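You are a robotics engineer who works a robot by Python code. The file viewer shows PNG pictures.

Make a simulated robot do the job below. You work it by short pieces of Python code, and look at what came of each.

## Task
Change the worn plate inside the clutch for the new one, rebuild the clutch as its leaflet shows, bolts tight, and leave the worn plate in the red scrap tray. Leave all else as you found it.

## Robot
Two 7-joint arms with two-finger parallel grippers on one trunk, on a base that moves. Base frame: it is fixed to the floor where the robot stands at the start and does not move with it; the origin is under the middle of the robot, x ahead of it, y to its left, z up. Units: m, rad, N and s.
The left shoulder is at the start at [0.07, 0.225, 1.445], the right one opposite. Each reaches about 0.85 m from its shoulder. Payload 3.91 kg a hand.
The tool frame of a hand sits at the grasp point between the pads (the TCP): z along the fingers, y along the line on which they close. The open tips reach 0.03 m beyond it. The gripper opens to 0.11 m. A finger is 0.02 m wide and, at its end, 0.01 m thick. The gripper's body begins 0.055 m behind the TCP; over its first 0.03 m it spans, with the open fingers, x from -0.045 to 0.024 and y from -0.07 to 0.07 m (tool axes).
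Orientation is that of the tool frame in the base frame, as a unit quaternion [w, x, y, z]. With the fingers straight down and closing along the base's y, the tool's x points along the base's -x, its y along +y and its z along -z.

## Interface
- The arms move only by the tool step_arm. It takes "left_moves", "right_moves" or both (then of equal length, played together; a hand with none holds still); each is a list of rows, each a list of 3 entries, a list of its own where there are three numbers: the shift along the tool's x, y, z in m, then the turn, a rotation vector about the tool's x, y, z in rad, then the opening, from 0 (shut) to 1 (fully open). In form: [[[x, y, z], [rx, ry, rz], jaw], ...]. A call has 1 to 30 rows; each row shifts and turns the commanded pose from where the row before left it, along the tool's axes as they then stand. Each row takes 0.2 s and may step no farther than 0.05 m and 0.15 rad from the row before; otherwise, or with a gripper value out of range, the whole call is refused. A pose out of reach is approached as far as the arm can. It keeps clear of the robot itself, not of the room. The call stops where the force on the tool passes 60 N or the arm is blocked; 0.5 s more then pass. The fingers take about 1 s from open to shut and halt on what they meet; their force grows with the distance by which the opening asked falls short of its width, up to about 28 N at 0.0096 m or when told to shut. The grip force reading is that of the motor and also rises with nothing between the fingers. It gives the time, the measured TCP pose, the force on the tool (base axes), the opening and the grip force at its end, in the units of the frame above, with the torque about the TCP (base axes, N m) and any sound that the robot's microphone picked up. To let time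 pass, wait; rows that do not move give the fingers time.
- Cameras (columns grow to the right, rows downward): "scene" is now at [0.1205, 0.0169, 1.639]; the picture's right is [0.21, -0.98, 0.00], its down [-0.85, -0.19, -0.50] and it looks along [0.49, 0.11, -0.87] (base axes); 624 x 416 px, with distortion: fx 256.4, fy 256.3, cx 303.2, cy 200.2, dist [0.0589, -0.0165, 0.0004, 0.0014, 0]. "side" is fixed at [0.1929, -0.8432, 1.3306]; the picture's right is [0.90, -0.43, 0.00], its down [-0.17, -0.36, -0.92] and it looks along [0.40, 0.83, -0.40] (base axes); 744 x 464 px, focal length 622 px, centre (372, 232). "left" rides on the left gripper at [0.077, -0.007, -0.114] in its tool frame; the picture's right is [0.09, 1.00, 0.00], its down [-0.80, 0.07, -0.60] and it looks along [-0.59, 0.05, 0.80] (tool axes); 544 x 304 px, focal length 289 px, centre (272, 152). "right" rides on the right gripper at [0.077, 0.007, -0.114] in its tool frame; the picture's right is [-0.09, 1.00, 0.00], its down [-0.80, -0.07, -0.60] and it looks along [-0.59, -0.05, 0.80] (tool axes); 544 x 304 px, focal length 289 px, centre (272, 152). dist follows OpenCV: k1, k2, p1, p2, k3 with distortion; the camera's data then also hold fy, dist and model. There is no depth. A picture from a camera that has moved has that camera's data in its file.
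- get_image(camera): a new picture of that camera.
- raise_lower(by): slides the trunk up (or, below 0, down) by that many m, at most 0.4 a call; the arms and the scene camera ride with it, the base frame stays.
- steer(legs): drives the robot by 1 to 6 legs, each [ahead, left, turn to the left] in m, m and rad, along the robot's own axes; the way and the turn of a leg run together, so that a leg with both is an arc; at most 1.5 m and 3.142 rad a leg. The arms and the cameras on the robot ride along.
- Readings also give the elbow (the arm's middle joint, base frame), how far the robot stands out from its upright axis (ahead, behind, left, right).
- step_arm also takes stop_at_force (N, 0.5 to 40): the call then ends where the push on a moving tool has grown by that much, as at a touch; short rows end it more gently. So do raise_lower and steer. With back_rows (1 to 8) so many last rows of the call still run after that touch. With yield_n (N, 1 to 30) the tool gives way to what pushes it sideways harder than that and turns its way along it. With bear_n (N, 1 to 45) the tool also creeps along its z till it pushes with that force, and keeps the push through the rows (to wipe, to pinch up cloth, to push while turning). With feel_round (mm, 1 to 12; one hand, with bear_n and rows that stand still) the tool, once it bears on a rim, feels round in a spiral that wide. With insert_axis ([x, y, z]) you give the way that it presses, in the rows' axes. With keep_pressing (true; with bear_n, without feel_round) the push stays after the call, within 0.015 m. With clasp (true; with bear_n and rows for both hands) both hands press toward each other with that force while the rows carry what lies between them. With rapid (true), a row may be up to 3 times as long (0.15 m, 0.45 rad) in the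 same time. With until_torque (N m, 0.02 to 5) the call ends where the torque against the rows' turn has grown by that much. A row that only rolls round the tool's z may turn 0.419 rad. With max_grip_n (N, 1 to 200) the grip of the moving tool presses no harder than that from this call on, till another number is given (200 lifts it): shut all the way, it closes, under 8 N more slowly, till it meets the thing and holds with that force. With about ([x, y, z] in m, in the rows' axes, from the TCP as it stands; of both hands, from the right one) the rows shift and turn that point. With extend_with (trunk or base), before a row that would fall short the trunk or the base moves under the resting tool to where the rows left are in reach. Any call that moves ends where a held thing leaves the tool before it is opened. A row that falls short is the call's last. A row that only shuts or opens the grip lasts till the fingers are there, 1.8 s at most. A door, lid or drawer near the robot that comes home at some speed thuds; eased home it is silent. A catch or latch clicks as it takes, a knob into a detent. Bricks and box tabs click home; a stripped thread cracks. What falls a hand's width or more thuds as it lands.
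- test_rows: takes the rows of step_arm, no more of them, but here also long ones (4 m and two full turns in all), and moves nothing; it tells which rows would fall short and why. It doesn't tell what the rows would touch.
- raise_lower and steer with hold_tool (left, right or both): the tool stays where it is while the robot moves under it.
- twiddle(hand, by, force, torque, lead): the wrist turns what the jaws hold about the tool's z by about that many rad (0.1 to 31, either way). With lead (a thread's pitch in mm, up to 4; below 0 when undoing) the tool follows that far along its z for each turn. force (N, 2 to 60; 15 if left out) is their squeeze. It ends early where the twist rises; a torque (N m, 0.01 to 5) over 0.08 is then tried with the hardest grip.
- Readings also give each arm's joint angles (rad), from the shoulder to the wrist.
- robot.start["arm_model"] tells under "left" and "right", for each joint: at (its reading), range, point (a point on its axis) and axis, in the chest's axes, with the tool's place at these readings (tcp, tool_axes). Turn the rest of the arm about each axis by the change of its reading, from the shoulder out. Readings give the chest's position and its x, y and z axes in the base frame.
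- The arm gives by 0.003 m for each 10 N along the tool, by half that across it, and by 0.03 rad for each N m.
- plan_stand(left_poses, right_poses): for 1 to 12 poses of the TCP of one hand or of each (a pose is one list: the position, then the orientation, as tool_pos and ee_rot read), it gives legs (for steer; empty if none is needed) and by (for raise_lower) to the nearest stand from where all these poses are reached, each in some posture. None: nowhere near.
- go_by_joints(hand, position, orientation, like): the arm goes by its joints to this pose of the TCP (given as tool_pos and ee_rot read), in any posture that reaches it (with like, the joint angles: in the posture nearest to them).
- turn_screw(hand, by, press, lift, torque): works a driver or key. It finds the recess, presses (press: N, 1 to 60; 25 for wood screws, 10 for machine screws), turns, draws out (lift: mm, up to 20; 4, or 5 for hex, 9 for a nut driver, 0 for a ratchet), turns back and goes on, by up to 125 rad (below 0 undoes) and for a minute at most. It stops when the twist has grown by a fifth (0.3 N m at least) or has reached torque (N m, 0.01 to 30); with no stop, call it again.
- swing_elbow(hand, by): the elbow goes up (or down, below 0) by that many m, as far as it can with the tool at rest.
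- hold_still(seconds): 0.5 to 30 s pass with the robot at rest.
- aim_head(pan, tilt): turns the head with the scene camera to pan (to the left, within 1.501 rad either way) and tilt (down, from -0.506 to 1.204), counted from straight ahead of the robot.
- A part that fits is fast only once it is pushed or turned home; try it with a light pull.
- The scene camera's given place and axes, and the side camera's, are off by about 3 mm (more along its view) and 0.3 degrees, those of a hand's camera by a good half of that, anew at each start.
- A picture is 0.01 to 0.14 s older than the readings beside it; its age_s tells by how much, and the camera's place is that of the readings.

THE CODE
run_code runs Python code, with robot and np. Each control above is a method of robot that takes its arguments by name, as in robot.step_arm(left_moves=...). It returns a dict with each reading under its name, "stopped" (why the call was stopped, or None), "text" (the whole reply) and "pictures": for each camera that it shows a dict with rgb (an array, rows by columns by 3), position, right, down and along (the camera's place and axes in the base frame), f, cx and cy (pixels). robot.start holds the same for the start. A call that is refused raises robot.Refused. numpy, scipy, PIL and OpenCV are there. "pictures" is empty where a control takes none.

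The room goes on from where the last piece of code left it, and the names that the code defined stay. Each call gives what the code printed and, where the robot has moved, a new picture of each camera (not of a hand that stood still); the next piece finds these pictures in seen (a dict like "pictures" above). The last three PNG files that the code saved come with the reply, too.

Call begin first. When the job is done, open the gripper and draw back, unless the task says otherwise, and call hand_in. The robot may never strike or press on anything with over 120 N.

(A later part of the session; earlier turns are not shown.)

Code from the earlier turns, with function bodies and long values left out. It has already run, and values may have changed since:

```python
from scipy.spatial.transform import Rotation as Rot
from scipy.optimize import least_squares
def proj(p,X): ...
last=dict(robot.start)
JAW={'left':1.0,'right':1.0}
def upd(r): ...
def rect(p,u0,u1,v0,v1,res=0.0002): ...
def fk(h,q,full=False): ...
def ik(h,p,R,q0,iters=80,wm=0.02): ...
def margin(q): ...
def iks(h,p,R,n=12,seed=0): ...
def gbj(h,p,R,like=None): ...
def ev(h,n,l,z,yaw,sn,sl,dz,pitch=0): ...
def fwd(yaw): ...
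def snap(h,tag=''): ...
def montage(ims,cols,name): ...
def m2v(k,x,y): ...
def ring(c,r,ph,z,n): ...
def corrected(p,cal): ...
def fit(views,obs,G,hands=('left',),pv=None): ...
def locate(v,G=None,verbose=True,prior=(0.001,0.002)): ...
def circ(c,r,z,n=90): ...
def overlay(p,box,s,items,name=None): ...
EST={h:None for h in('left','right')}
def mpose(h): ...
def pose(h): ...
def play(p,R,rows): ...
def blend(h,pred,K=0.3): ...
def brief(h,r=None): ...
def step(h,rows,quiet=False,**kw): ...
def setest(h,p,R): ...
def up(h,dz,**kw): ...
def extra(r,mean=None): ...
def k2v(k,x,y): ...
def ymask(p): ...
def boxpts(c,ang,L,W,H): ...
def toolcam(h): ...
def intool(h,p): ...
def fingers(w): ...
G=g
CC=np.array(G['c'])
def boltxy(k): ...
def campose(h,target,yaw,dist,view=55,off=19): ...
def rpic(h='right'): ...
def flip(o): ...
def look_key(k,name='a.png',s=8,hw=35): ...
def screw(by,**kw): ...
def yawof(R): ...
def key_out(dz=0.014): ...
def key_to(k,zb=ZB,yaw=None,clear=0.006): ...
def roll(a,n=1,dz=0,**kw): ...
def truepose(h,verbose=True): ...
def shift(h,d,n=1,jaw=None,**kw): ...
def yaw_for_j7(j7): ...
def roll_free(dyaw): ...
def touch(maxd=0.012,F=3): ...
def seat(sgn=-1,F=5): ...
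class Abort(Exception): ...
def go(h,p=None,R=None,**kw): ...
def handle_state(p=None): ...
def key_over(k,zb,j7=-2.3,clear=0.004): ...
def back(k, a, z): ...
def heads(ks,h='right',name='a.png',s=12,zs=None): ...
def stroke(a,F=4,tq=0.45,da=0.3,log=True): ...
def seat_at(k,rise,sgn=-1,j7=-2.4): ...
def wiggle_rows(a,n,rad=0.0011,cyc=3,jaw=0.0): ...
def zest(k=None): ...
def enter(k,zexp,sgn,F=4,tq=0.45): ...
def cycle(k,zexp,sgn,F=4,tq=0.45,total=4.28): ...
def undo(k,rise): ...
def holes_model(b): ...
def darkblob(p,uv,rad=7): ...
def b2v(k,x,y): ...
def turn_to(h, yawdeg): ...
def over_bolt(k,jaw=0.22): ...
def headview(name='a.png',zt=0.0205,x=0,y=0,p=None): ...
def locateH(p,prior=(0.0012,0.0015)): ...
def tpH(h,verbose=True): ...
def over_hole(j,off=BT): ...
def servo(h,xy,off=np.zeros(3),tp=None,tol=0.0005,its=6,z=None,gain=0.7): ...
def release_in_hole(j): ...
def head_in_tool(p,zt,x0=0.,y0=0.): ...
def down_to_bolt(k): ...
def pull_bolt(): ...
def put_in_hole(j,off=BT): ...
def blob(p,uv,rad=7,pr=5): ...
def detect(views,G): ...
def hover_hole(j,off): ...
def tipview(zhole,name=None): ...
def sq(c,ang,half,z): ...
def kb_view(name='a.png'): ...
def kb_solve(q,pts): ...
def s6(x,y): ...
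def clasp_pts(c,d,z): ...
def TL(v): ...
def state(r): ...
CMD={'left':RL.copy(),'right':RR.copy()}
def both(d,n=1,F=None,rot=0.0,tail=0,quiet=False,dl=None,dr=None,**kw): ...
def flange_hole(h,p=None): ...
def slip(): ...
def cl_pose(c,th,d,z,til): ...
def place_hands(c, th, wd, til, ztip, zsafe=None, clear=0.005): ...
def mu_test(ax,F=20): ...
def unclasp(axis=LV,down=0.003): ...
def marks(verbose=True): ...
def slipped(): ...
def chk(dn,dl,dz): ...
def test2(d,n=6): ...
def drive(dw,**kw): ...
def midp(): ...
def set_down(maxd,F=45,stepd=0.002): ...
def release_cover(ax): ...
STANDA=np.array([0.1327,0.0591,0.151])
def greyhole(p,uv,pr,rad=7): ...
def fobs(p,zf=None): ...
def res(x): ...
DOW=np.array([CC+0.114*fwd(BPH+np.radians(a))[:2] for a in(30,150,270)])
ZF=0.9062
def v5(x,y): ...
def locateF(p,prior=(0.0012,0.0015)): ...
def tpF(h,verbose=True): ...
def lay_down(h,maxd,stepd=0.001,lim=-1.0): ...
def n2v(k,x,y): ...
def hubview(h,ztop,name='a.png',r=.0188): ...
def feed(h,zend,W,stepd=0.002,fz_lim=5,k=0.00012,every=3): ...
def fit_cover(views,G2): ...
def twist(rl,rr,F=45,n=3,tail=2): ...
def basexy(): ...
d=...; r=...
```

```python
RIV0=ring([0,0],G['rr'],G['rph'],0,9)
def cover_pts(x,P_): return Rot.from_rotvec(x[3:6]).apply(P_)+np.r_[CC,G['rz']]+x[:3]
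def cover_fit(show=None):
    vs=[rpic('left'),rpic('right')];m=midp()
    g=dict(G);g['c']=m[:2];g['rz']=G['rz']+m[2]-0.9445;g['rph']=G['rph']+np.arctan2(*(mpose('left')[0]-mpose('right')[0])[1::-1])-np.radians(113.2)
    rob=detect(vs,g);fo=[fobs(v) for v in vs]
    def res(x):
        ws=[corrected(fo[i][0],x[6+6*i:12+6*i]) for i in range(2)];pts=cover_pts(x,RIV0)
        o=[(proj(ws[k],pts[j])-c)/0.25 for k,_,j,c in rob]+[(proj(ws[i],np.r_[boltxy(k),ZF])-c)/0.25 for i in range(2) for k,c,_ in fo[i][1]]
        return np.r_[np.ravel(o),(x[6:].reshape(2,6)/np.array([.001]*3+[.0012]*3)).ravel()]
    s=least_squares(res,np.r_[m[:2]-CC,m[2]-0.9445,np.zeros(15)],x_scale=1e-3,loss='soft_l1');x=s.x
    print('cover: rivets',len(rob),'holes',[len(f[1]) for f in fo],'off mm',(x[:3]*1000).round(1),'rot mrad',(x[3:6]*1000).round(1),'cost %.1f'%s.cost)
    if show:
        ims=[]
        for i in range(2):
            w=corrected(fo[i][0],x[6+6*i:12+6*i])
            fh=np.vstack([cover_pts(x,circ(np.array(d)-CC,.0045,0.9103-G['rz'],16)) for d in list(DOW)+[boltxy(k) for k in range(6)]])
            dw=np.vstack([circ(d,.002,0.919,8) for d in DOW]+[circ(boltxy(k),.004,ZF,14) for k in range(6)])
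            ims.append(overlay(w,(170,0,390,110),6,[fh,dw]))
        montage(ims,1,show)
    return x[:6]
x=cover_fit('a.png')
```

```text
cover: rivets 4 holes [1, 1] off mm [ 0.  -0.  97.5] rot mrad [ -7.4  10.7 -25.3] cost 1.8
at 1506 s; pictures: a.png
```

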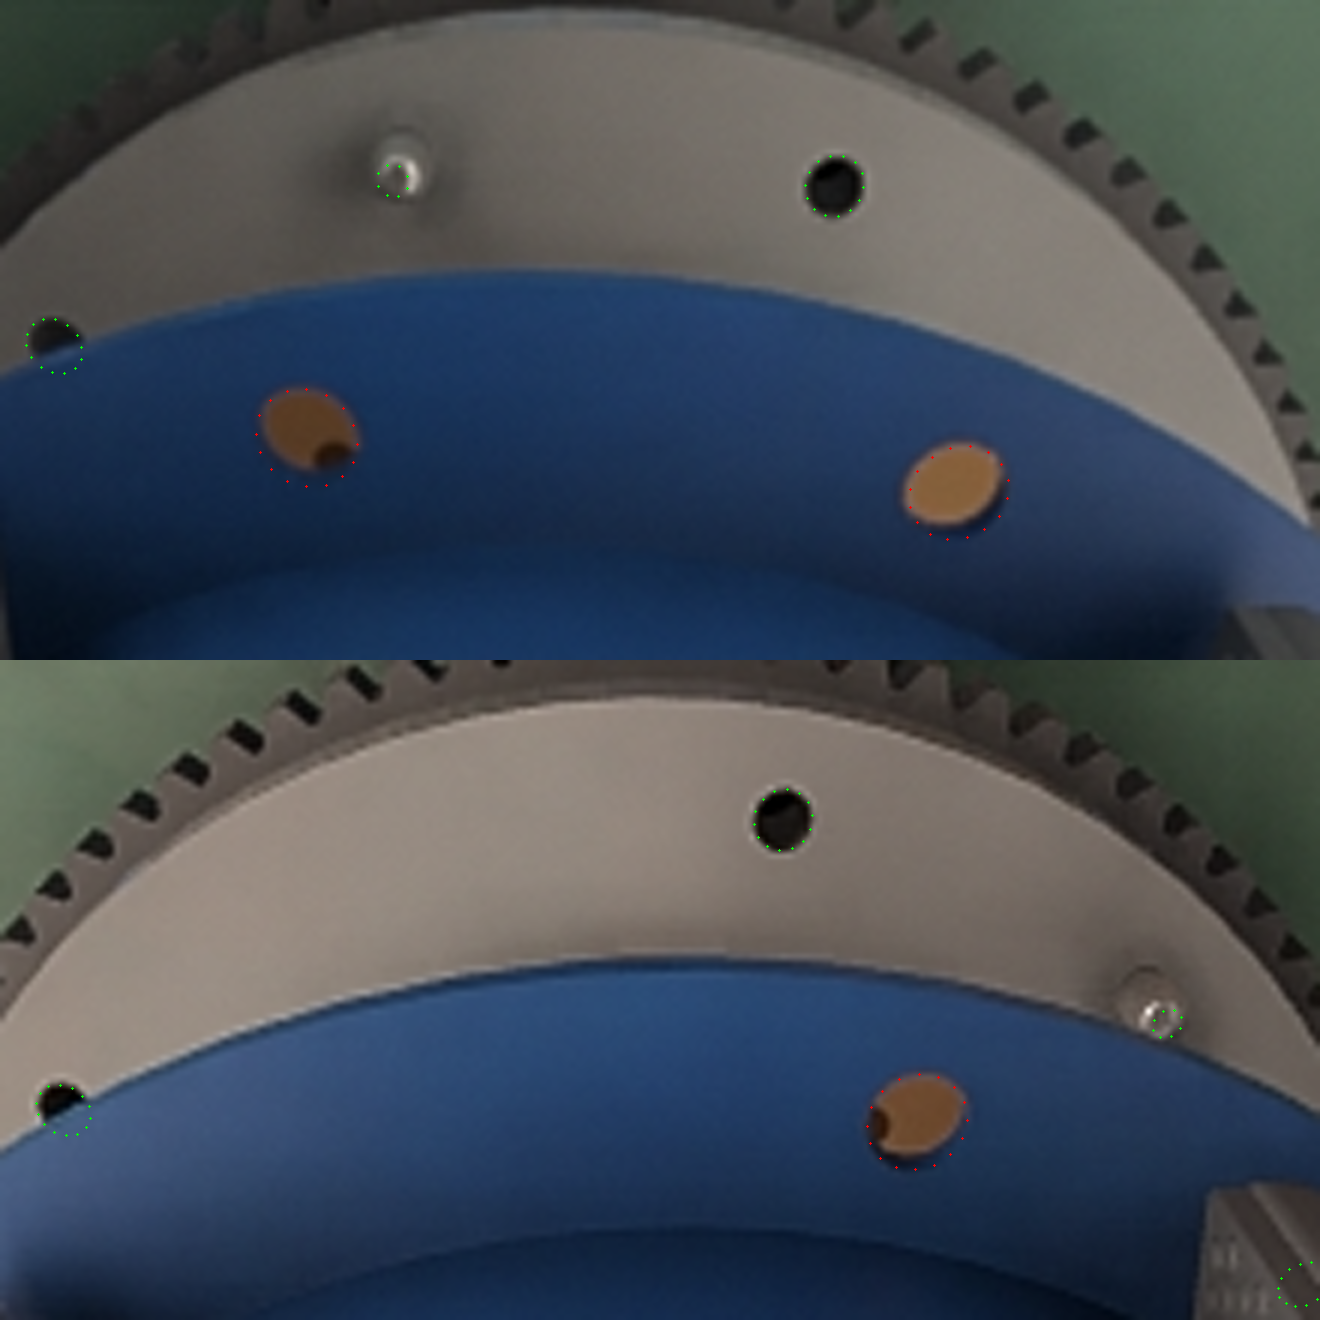

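```python
def move_cover(d,rv=(0,0,0),n=4,F=45,tail=1,quiet=False):
    rows={};d=np.array(d,float);rv=np.array(rv,float);pr=mpose('right')[0];about=CMD['right'].T@(midp()-pr)
    for h in('left','right'):
        R=CMD[h];rr=[]
        for i in range(n):
            w=R.T@rv/n;rr.append([[float(x) for x in R.T@d/n],[float(x) for x in w],JAW[h]]);R=R@Rot.from_rotvec(w).as_matrix()
        rows[h+'_moves']=rr+[[[0,0,0],[0,0,0],JAW[h]]]*tail;CMD[h]=R
    r=upd(robot.step_arm(**rows,clasp=True,bear_n=F,about=[float(x) for x in about]))
    for h in EST: EST[h]=mpose(h)
    if not quiet or r['stopped'] or 'out of reach' in r['text']: state(r)
    return r
move_cover([0,0,-0.006],-x[3:6]*[0.8,0.8,1],n=6);slipped()
x=cover_fit()
r=move_cover(np.r_[-x[:2],0.056-x[2]],(0,0,0),n=14);slipped()
x=cover_fit('a.png')
```

```text
t 1508.3 mid [0.5593 0.1168 1.0374] L-R(n,l,z) [-0.0485  0.1829  0.0007] tiltL [ 0.003 -0.008] tiltR [-0.001  0.017] w 0.11 0.1103
   FL [-11.8  42.7 -13.8] FR [ 11.8 -42.9 -14.6] TL [ 1.39  0.32 -0.06] TR [-1.34 -0.35  0.06] 
   marks {'left': [(201.6, 160.0), (313.5, 160.0)], 'right': [(257.4, 157.4), (363.7, 172.6)]}
cover: rivets 4 holes [1, 1] off mm [ 0.6  0.2 90.9] rot mrad [-3.2  2.7 -1.7] cost 0.7
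t 1511.6 mid [0.5578 0.1165 1.0024] L-R(n,l,z) [-0.0497  0.1825 -0.0003] tiltL [ 0.003 -0.008] tiltR [0.    0.018] w 0.11 0.1103
   FL [-11.9  43.5 -13.7] FR [ 12.4 -44.  -15.2] TL [ 1.23  0.26 -0.06] TR [-1.39 -0.32  0.01] 
   marks {'left': [(201.5, 160.0), (313.4, 159.9)], 'right': [(257.4, 157.4), (363.7, 172.5)]}
cover: rivets 4 holes [0, 1] off mm [-0.8 -0.4 56.4] rot mrad [ 0.  -0.4 -2.1] cost 0.6
at 1512 s; pictures: scene, right, left, side, a.png
```

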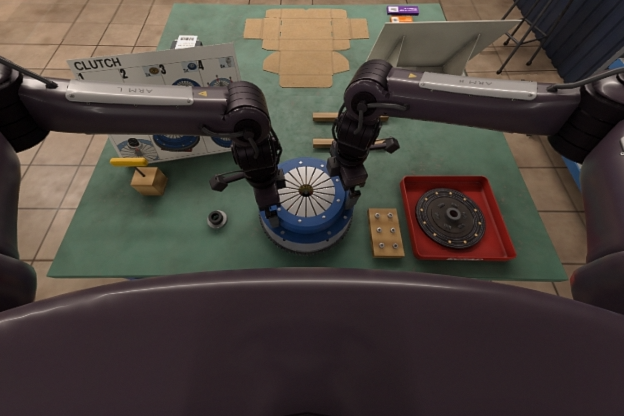

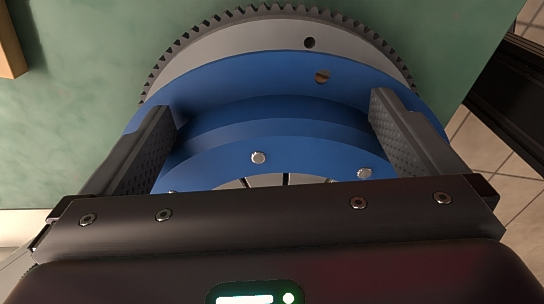

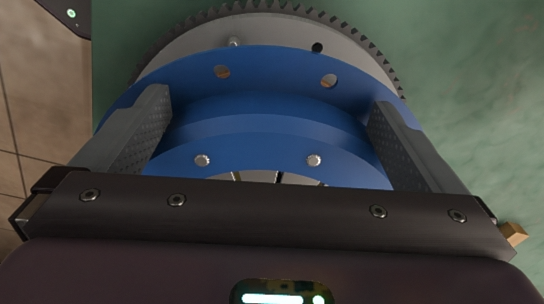

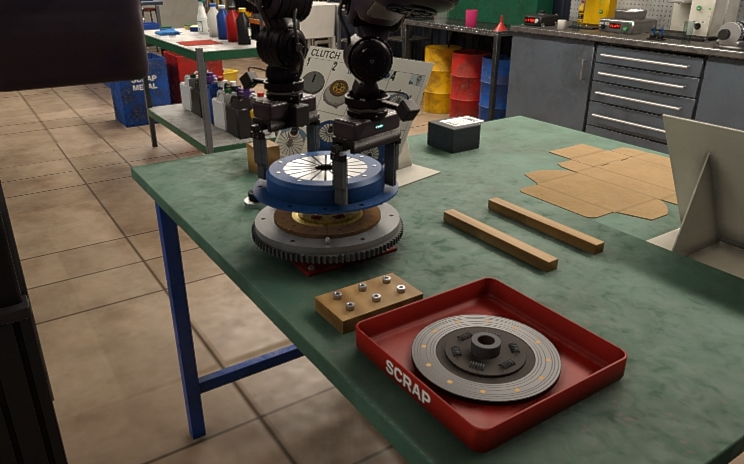

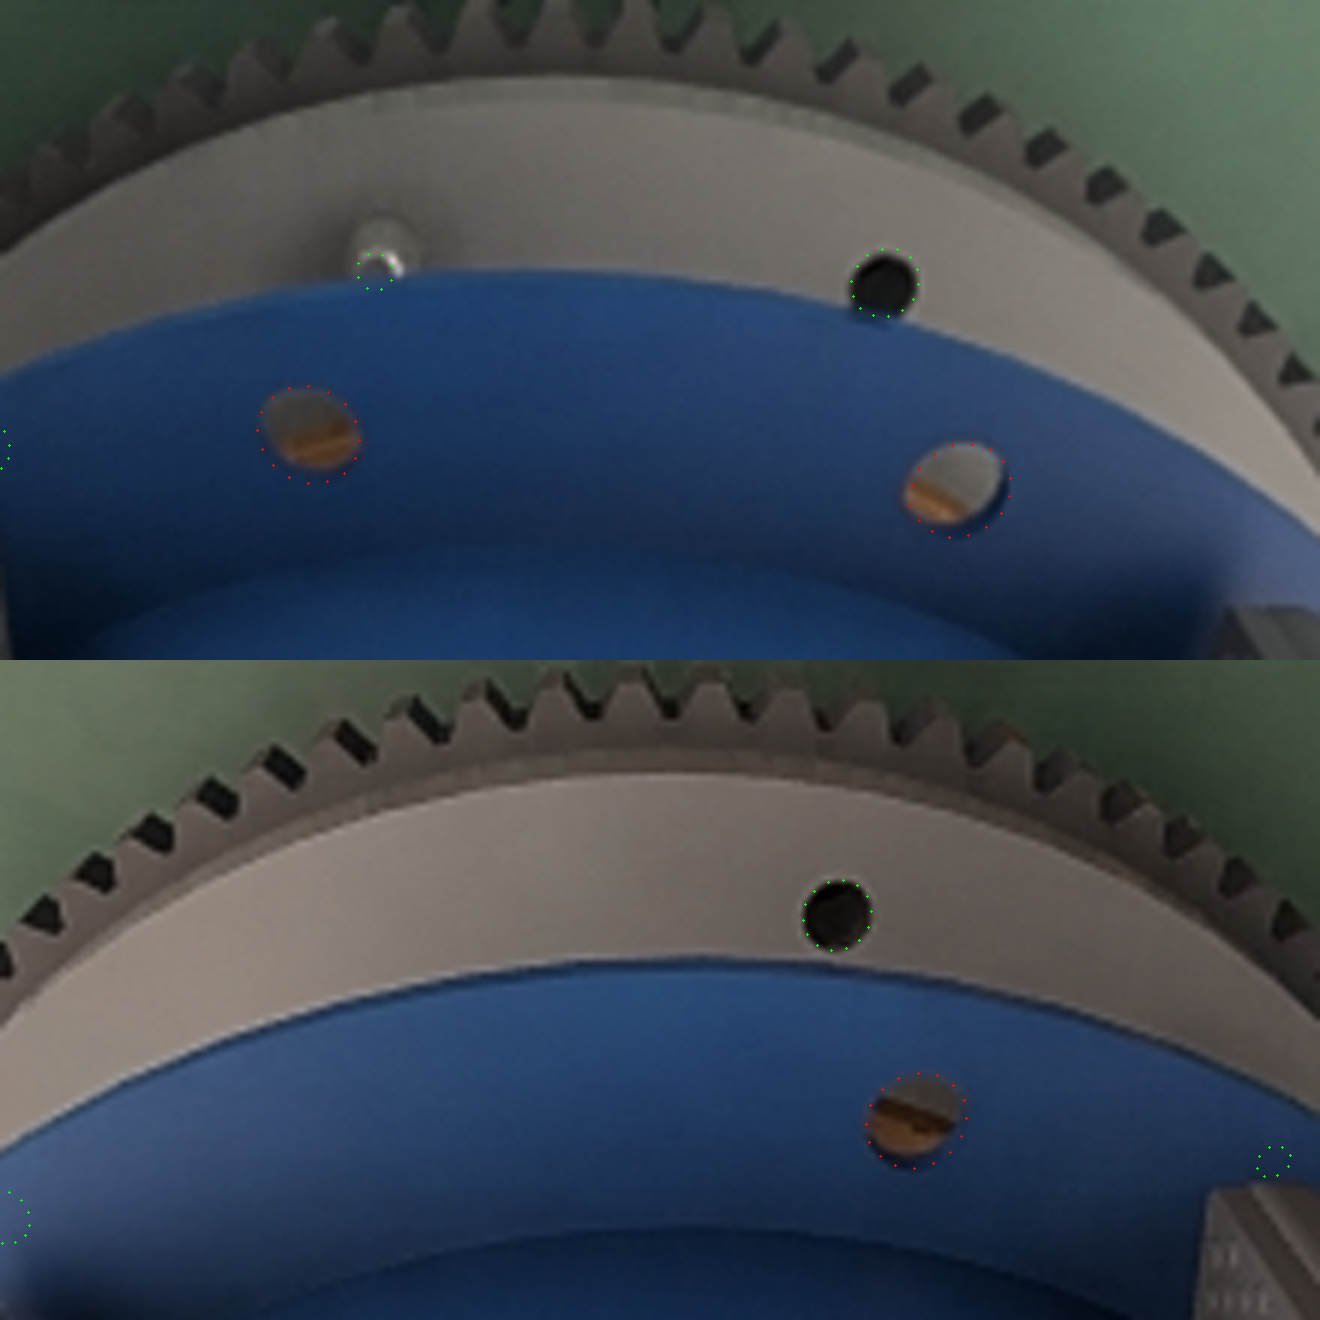

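```python
r=move_cover([0.0005,0.0003,0.016-x[2]],(0,0,0.002),n=16,tail=2);slipped()
x=cover_fit('a.png')
```

```text
t 1515.4 mid [0.5584 0.1168 0.9611] L-R(n,l,z) [-0.0502  0.1822  0.0006] tiltL [ 0.    -0.006] tiltR [-0.001  0.02 ] w 0.11 0.1103
   FL [-12.7  43.6 -13.3] FR [ 11.2 -43.9 -14.2] TL [1.26 0.35 0.05] TR [-1.33 -0.36  0.05] 
   >> left_mean force: [-17.79, 42.3, -13.62] | right_mean force: [17.9, -41.43, -15.3]
   marks {'left': [(201.5, 159.9), (313.3, 159.8)], 'right': [(257.7, 157.3), (363.8, 172.6)]}
cover: rivets 4 holes [0, 0] off mm [-0.6 -0.5 14.7] rot mrad [3.3 3.6 2.2] cost 0.3
at 1515 s; pictures: scene, right, left, side, a.png
```

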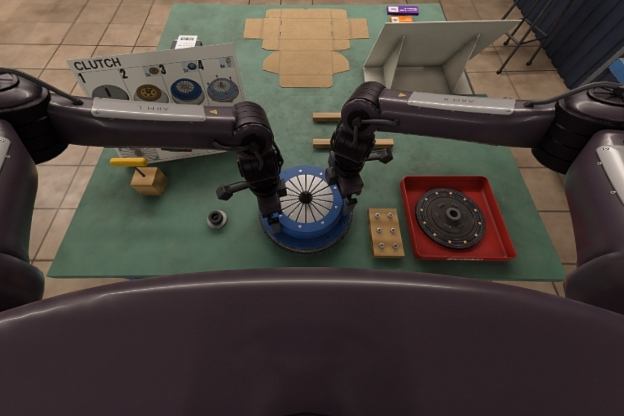

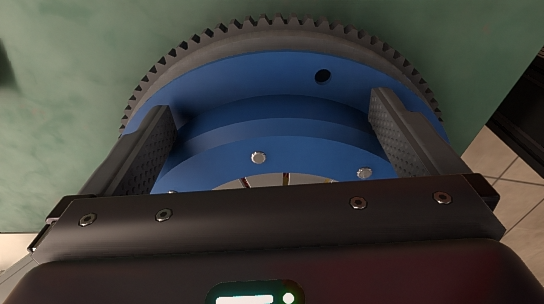

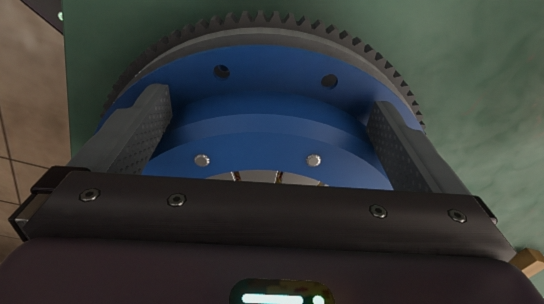

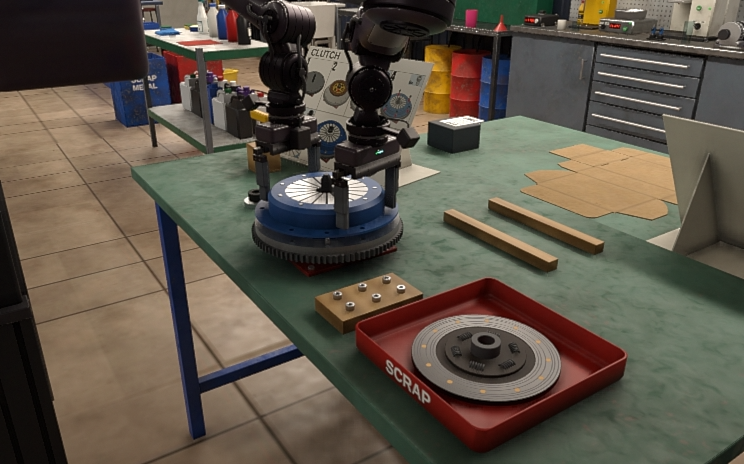

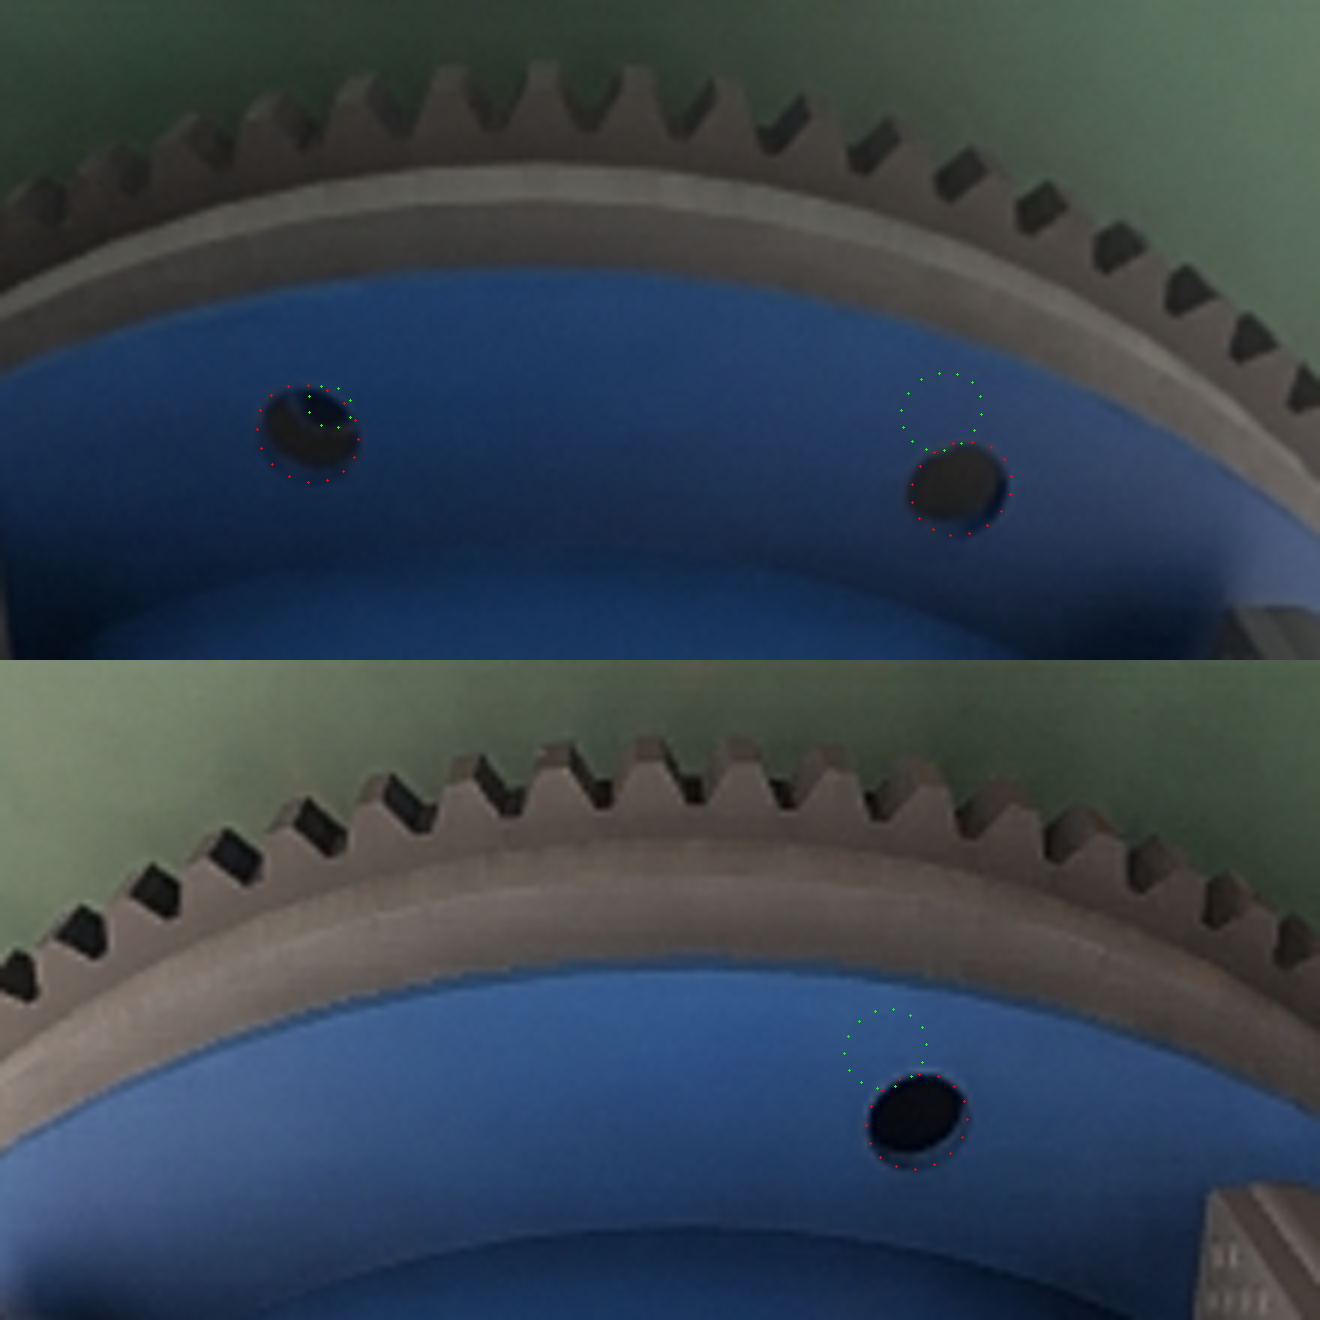

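```python
import inspect
for i in range(4):
    r=both([0,0,-0.002],2,F=45,tail=1)
    if r['stopped'] or last['left_force'][2]+last['right_force'][2]>-18: break
print(slipped())
x=cover_fit('cf.png')
```

```text
t 1516.5 mid [0.5592 0.1168 0.9599] L-R(n,l,z) [-0.0512  0.1826 -0.0007] tiltL [ 0.002 -0.007] tiltR [-0.001  0.02 ] w 0.11 0.1103
   FL [-11.8  43.8 -13.6] FR [ 10.4 -43.5 -15.1] TL [1.28 0.34 0.11] TR [-1.42 -0.38  0.06] 
t 1517.3 mid [0.5589 0.1172 0.957 ] L-R(n,l,z) [-0.0488  0.1829  0.002 ] tiltL [ 0.002 -0.007] tiltR [-0.001  0.02 ] w 0.11 0.1103
   FL [-10.6  44.2 -14.4] FR [ 11.2 -43.4 -14. ] TL [1.32 0.38 0.05] TR [-1.39 -0.4   0.04] 
t 1518.0 mid [0.5589 0.1168 0.9548] L-R(n,l,z) [-0.0496  0.1815  0.001 ] tiltL [-0.002 -0.006] tiltR [-0.001  0.02 ] w 0.11 0.1103
   FL [-10.8  44.4 -13.6] FR [ 11.2 -43.5 -15.2] TL [1.29 0.39 0.08] TR [-1.3  -0.37  0.09] 
t 1518.8 mid [0.5591 0.1168 0.9538] L-R(n,l,z) [-0.0514  0.1821  0.0022] tiltL [-0.001 -0.007] tiltR [-0.002  0.018] w 0.11 0.1103
   FL [-10.6  43.4 -13.1] FR [ 10.5 -43.9 -15.8] TL [1.26 0.36 0.1 ] TR [-1.4  -0.37  0.06] 
   marks {'left': [(201.6, 159.9), (313.4, 159.8)], 'right': [(257.7, 157.2), (363.8, 172.6)]}
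0.7810249675906611
cover: rivets 4 holes [0, 0] off mm [-0.8 -0.2  7. ] rot mrad [-11.8  -0.6  -2.4] cost 0.1
at 1519 s; pictures: scene, right, left, side, cf.png
```

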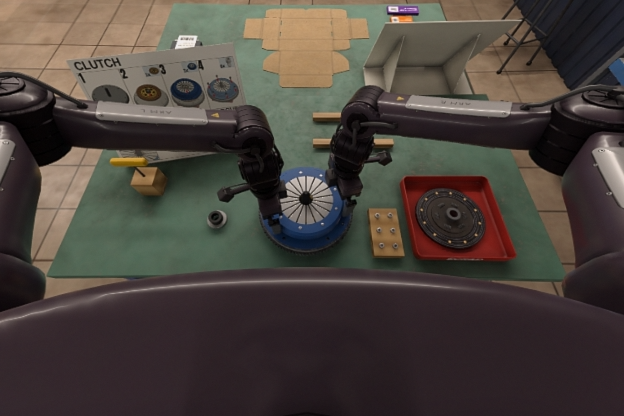

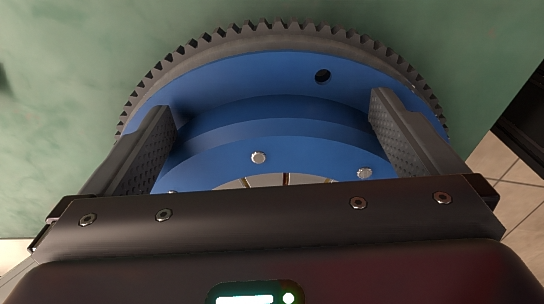

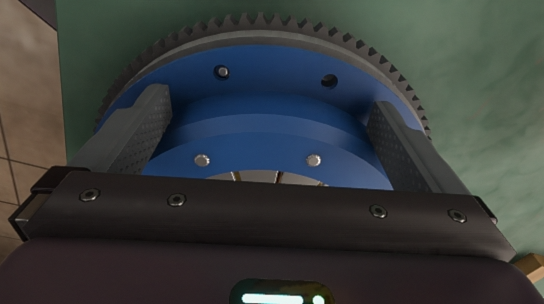

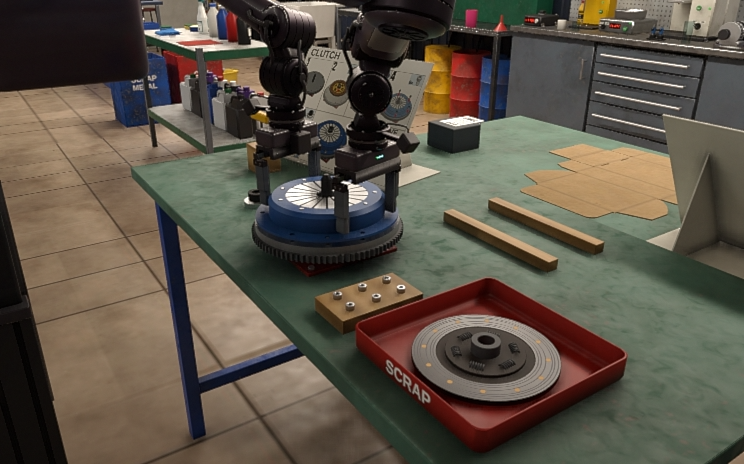

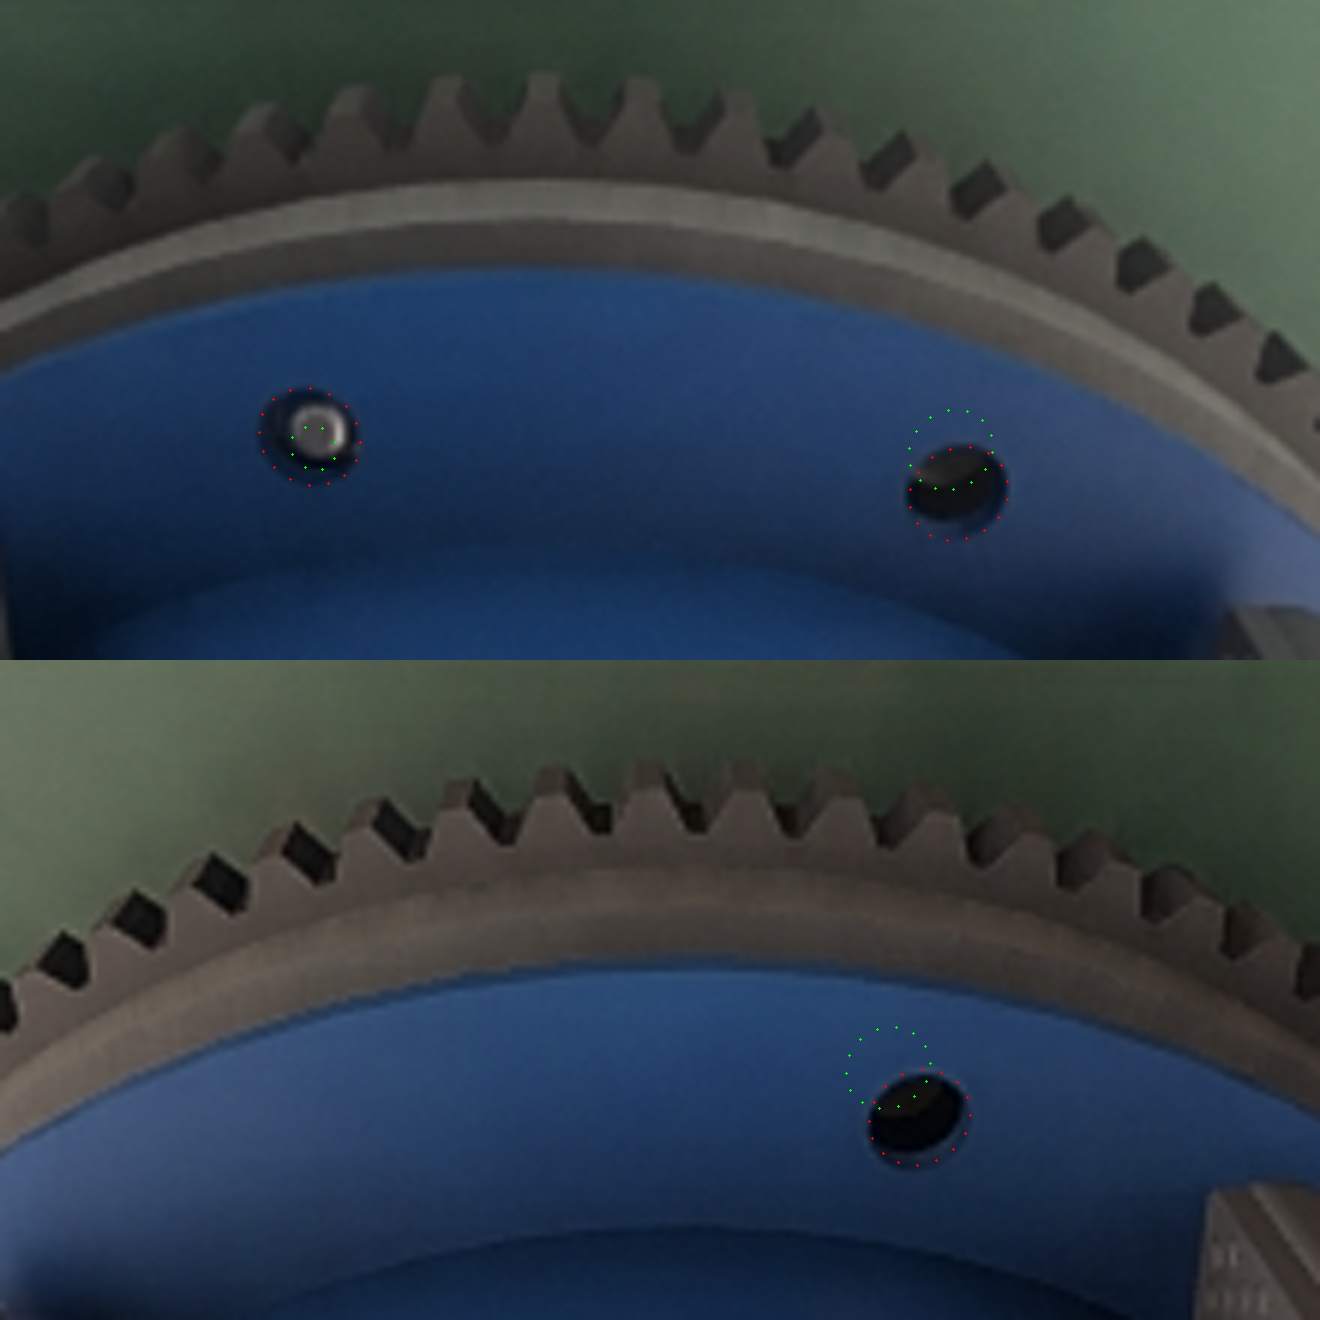

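```python
for i in range(8):
    r=both([0,0,-0.002],2,F=45,tail=1)
    if r['stopped'] or last['left_force'][2]+last['right_force'][2]>-6: break
print(slipped())
x=cover_fit('cf.png')
```

```text
t 1519.6 mid [0.5588 0.1169 0.9515] L-R(n,l,z) [-0.0491  0.1829  0.0012] tiltL [-0.001 -0.007] tiltR [-0.001  0.02 ] w 0.11 0.1103
   FL [-10.7  43.7 -13.3] FR [ 10.9 -43.2 -14.9] TL [1.3  0.34 0.07] TR [-1.41 -0.38  0.07] 
t 1520.4 mid [0.5594 0.1159 0.9498] L-R(n,l,z) [-0.049   0.1812 -0.0015] tiltL [ 0.    -0.006] tiltR [-0.001  0.017] w 0.11 0.1103
   FL [-10.6  44.2 -14. ] FR [ 10.7 -43.4 -15. ] TL [1.23 0.35 0.05] TR [-1.35 -0.36  0.04] 
t 1521.4 mid [0.5586 0.117  0.9472] L-R(n,l,z) [-0.0509  0.1812  0.0011] tiltL [ 0.    -0.006] tiltR [-0.001  0.017] w 0.11 0.1103
   FL [-11.   42.9 -13. ] FR [ 11.  -43.1 -15.5] TL [1.18 0.3  0.01] TR [-1.38 -0.34  0.02] 
t 1522.5 mid [0.559  0.1165 0.9464] L-R(n,l,z) [-0.0511  0.1798  0.0005] tiltL [ 0.003 -0.005] tiltR [0.002 0.017] w 0.11 0.1103
   FL [-11.5  44.3 -11.1] FR [ 11.9 -45.6 -12.2] TL [ 1.2   0.13 -0.06] TR [-1.36 -0.55  0.09] 
t 1523.3 mid [0.559  0.1166 0.9464] L-R(n,l,z) [-0.0511  0.18    0.0005] tiltL [ 0.003 -0.008] tiltR [0.    0.018] w 0.11 0.1103
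   FL [-11.4  44.7  -6.8] FR [ 11.7 -44.   -7.7] TL [ 1.27  0.25 -0.01] TR [-1.37 -0.36  0.07] 
t 1524.1 mid [0.559  0.1166 0.9464] L-R(n,l,z) [-0.0511  0.18    0.0005] tiltL [ 0.003 -0.008] tiltR [0.    0.018] w 0.11 0.1103
   FL [-11.3  44.   -2.4] FR [ 12.1 -44.4  -2.6] TL [ 1.32  0.29 -0.05] TR [-1.42 -0.27  0.12] 
   marks {'left': [(201.6, 159.7), (313.3, 159.8)], 'right': [(257.8, 157.3), (363.8, 172.6)]}
0.921954445729298
cover: rivets 4 holes [1, 0] off mm [-0.8  0.6 -0.9] rot mrad [-9.4 -4.7  0.1] cost 2.5
at 1524 s; pictures: scene, right, left, side, cf.png
```

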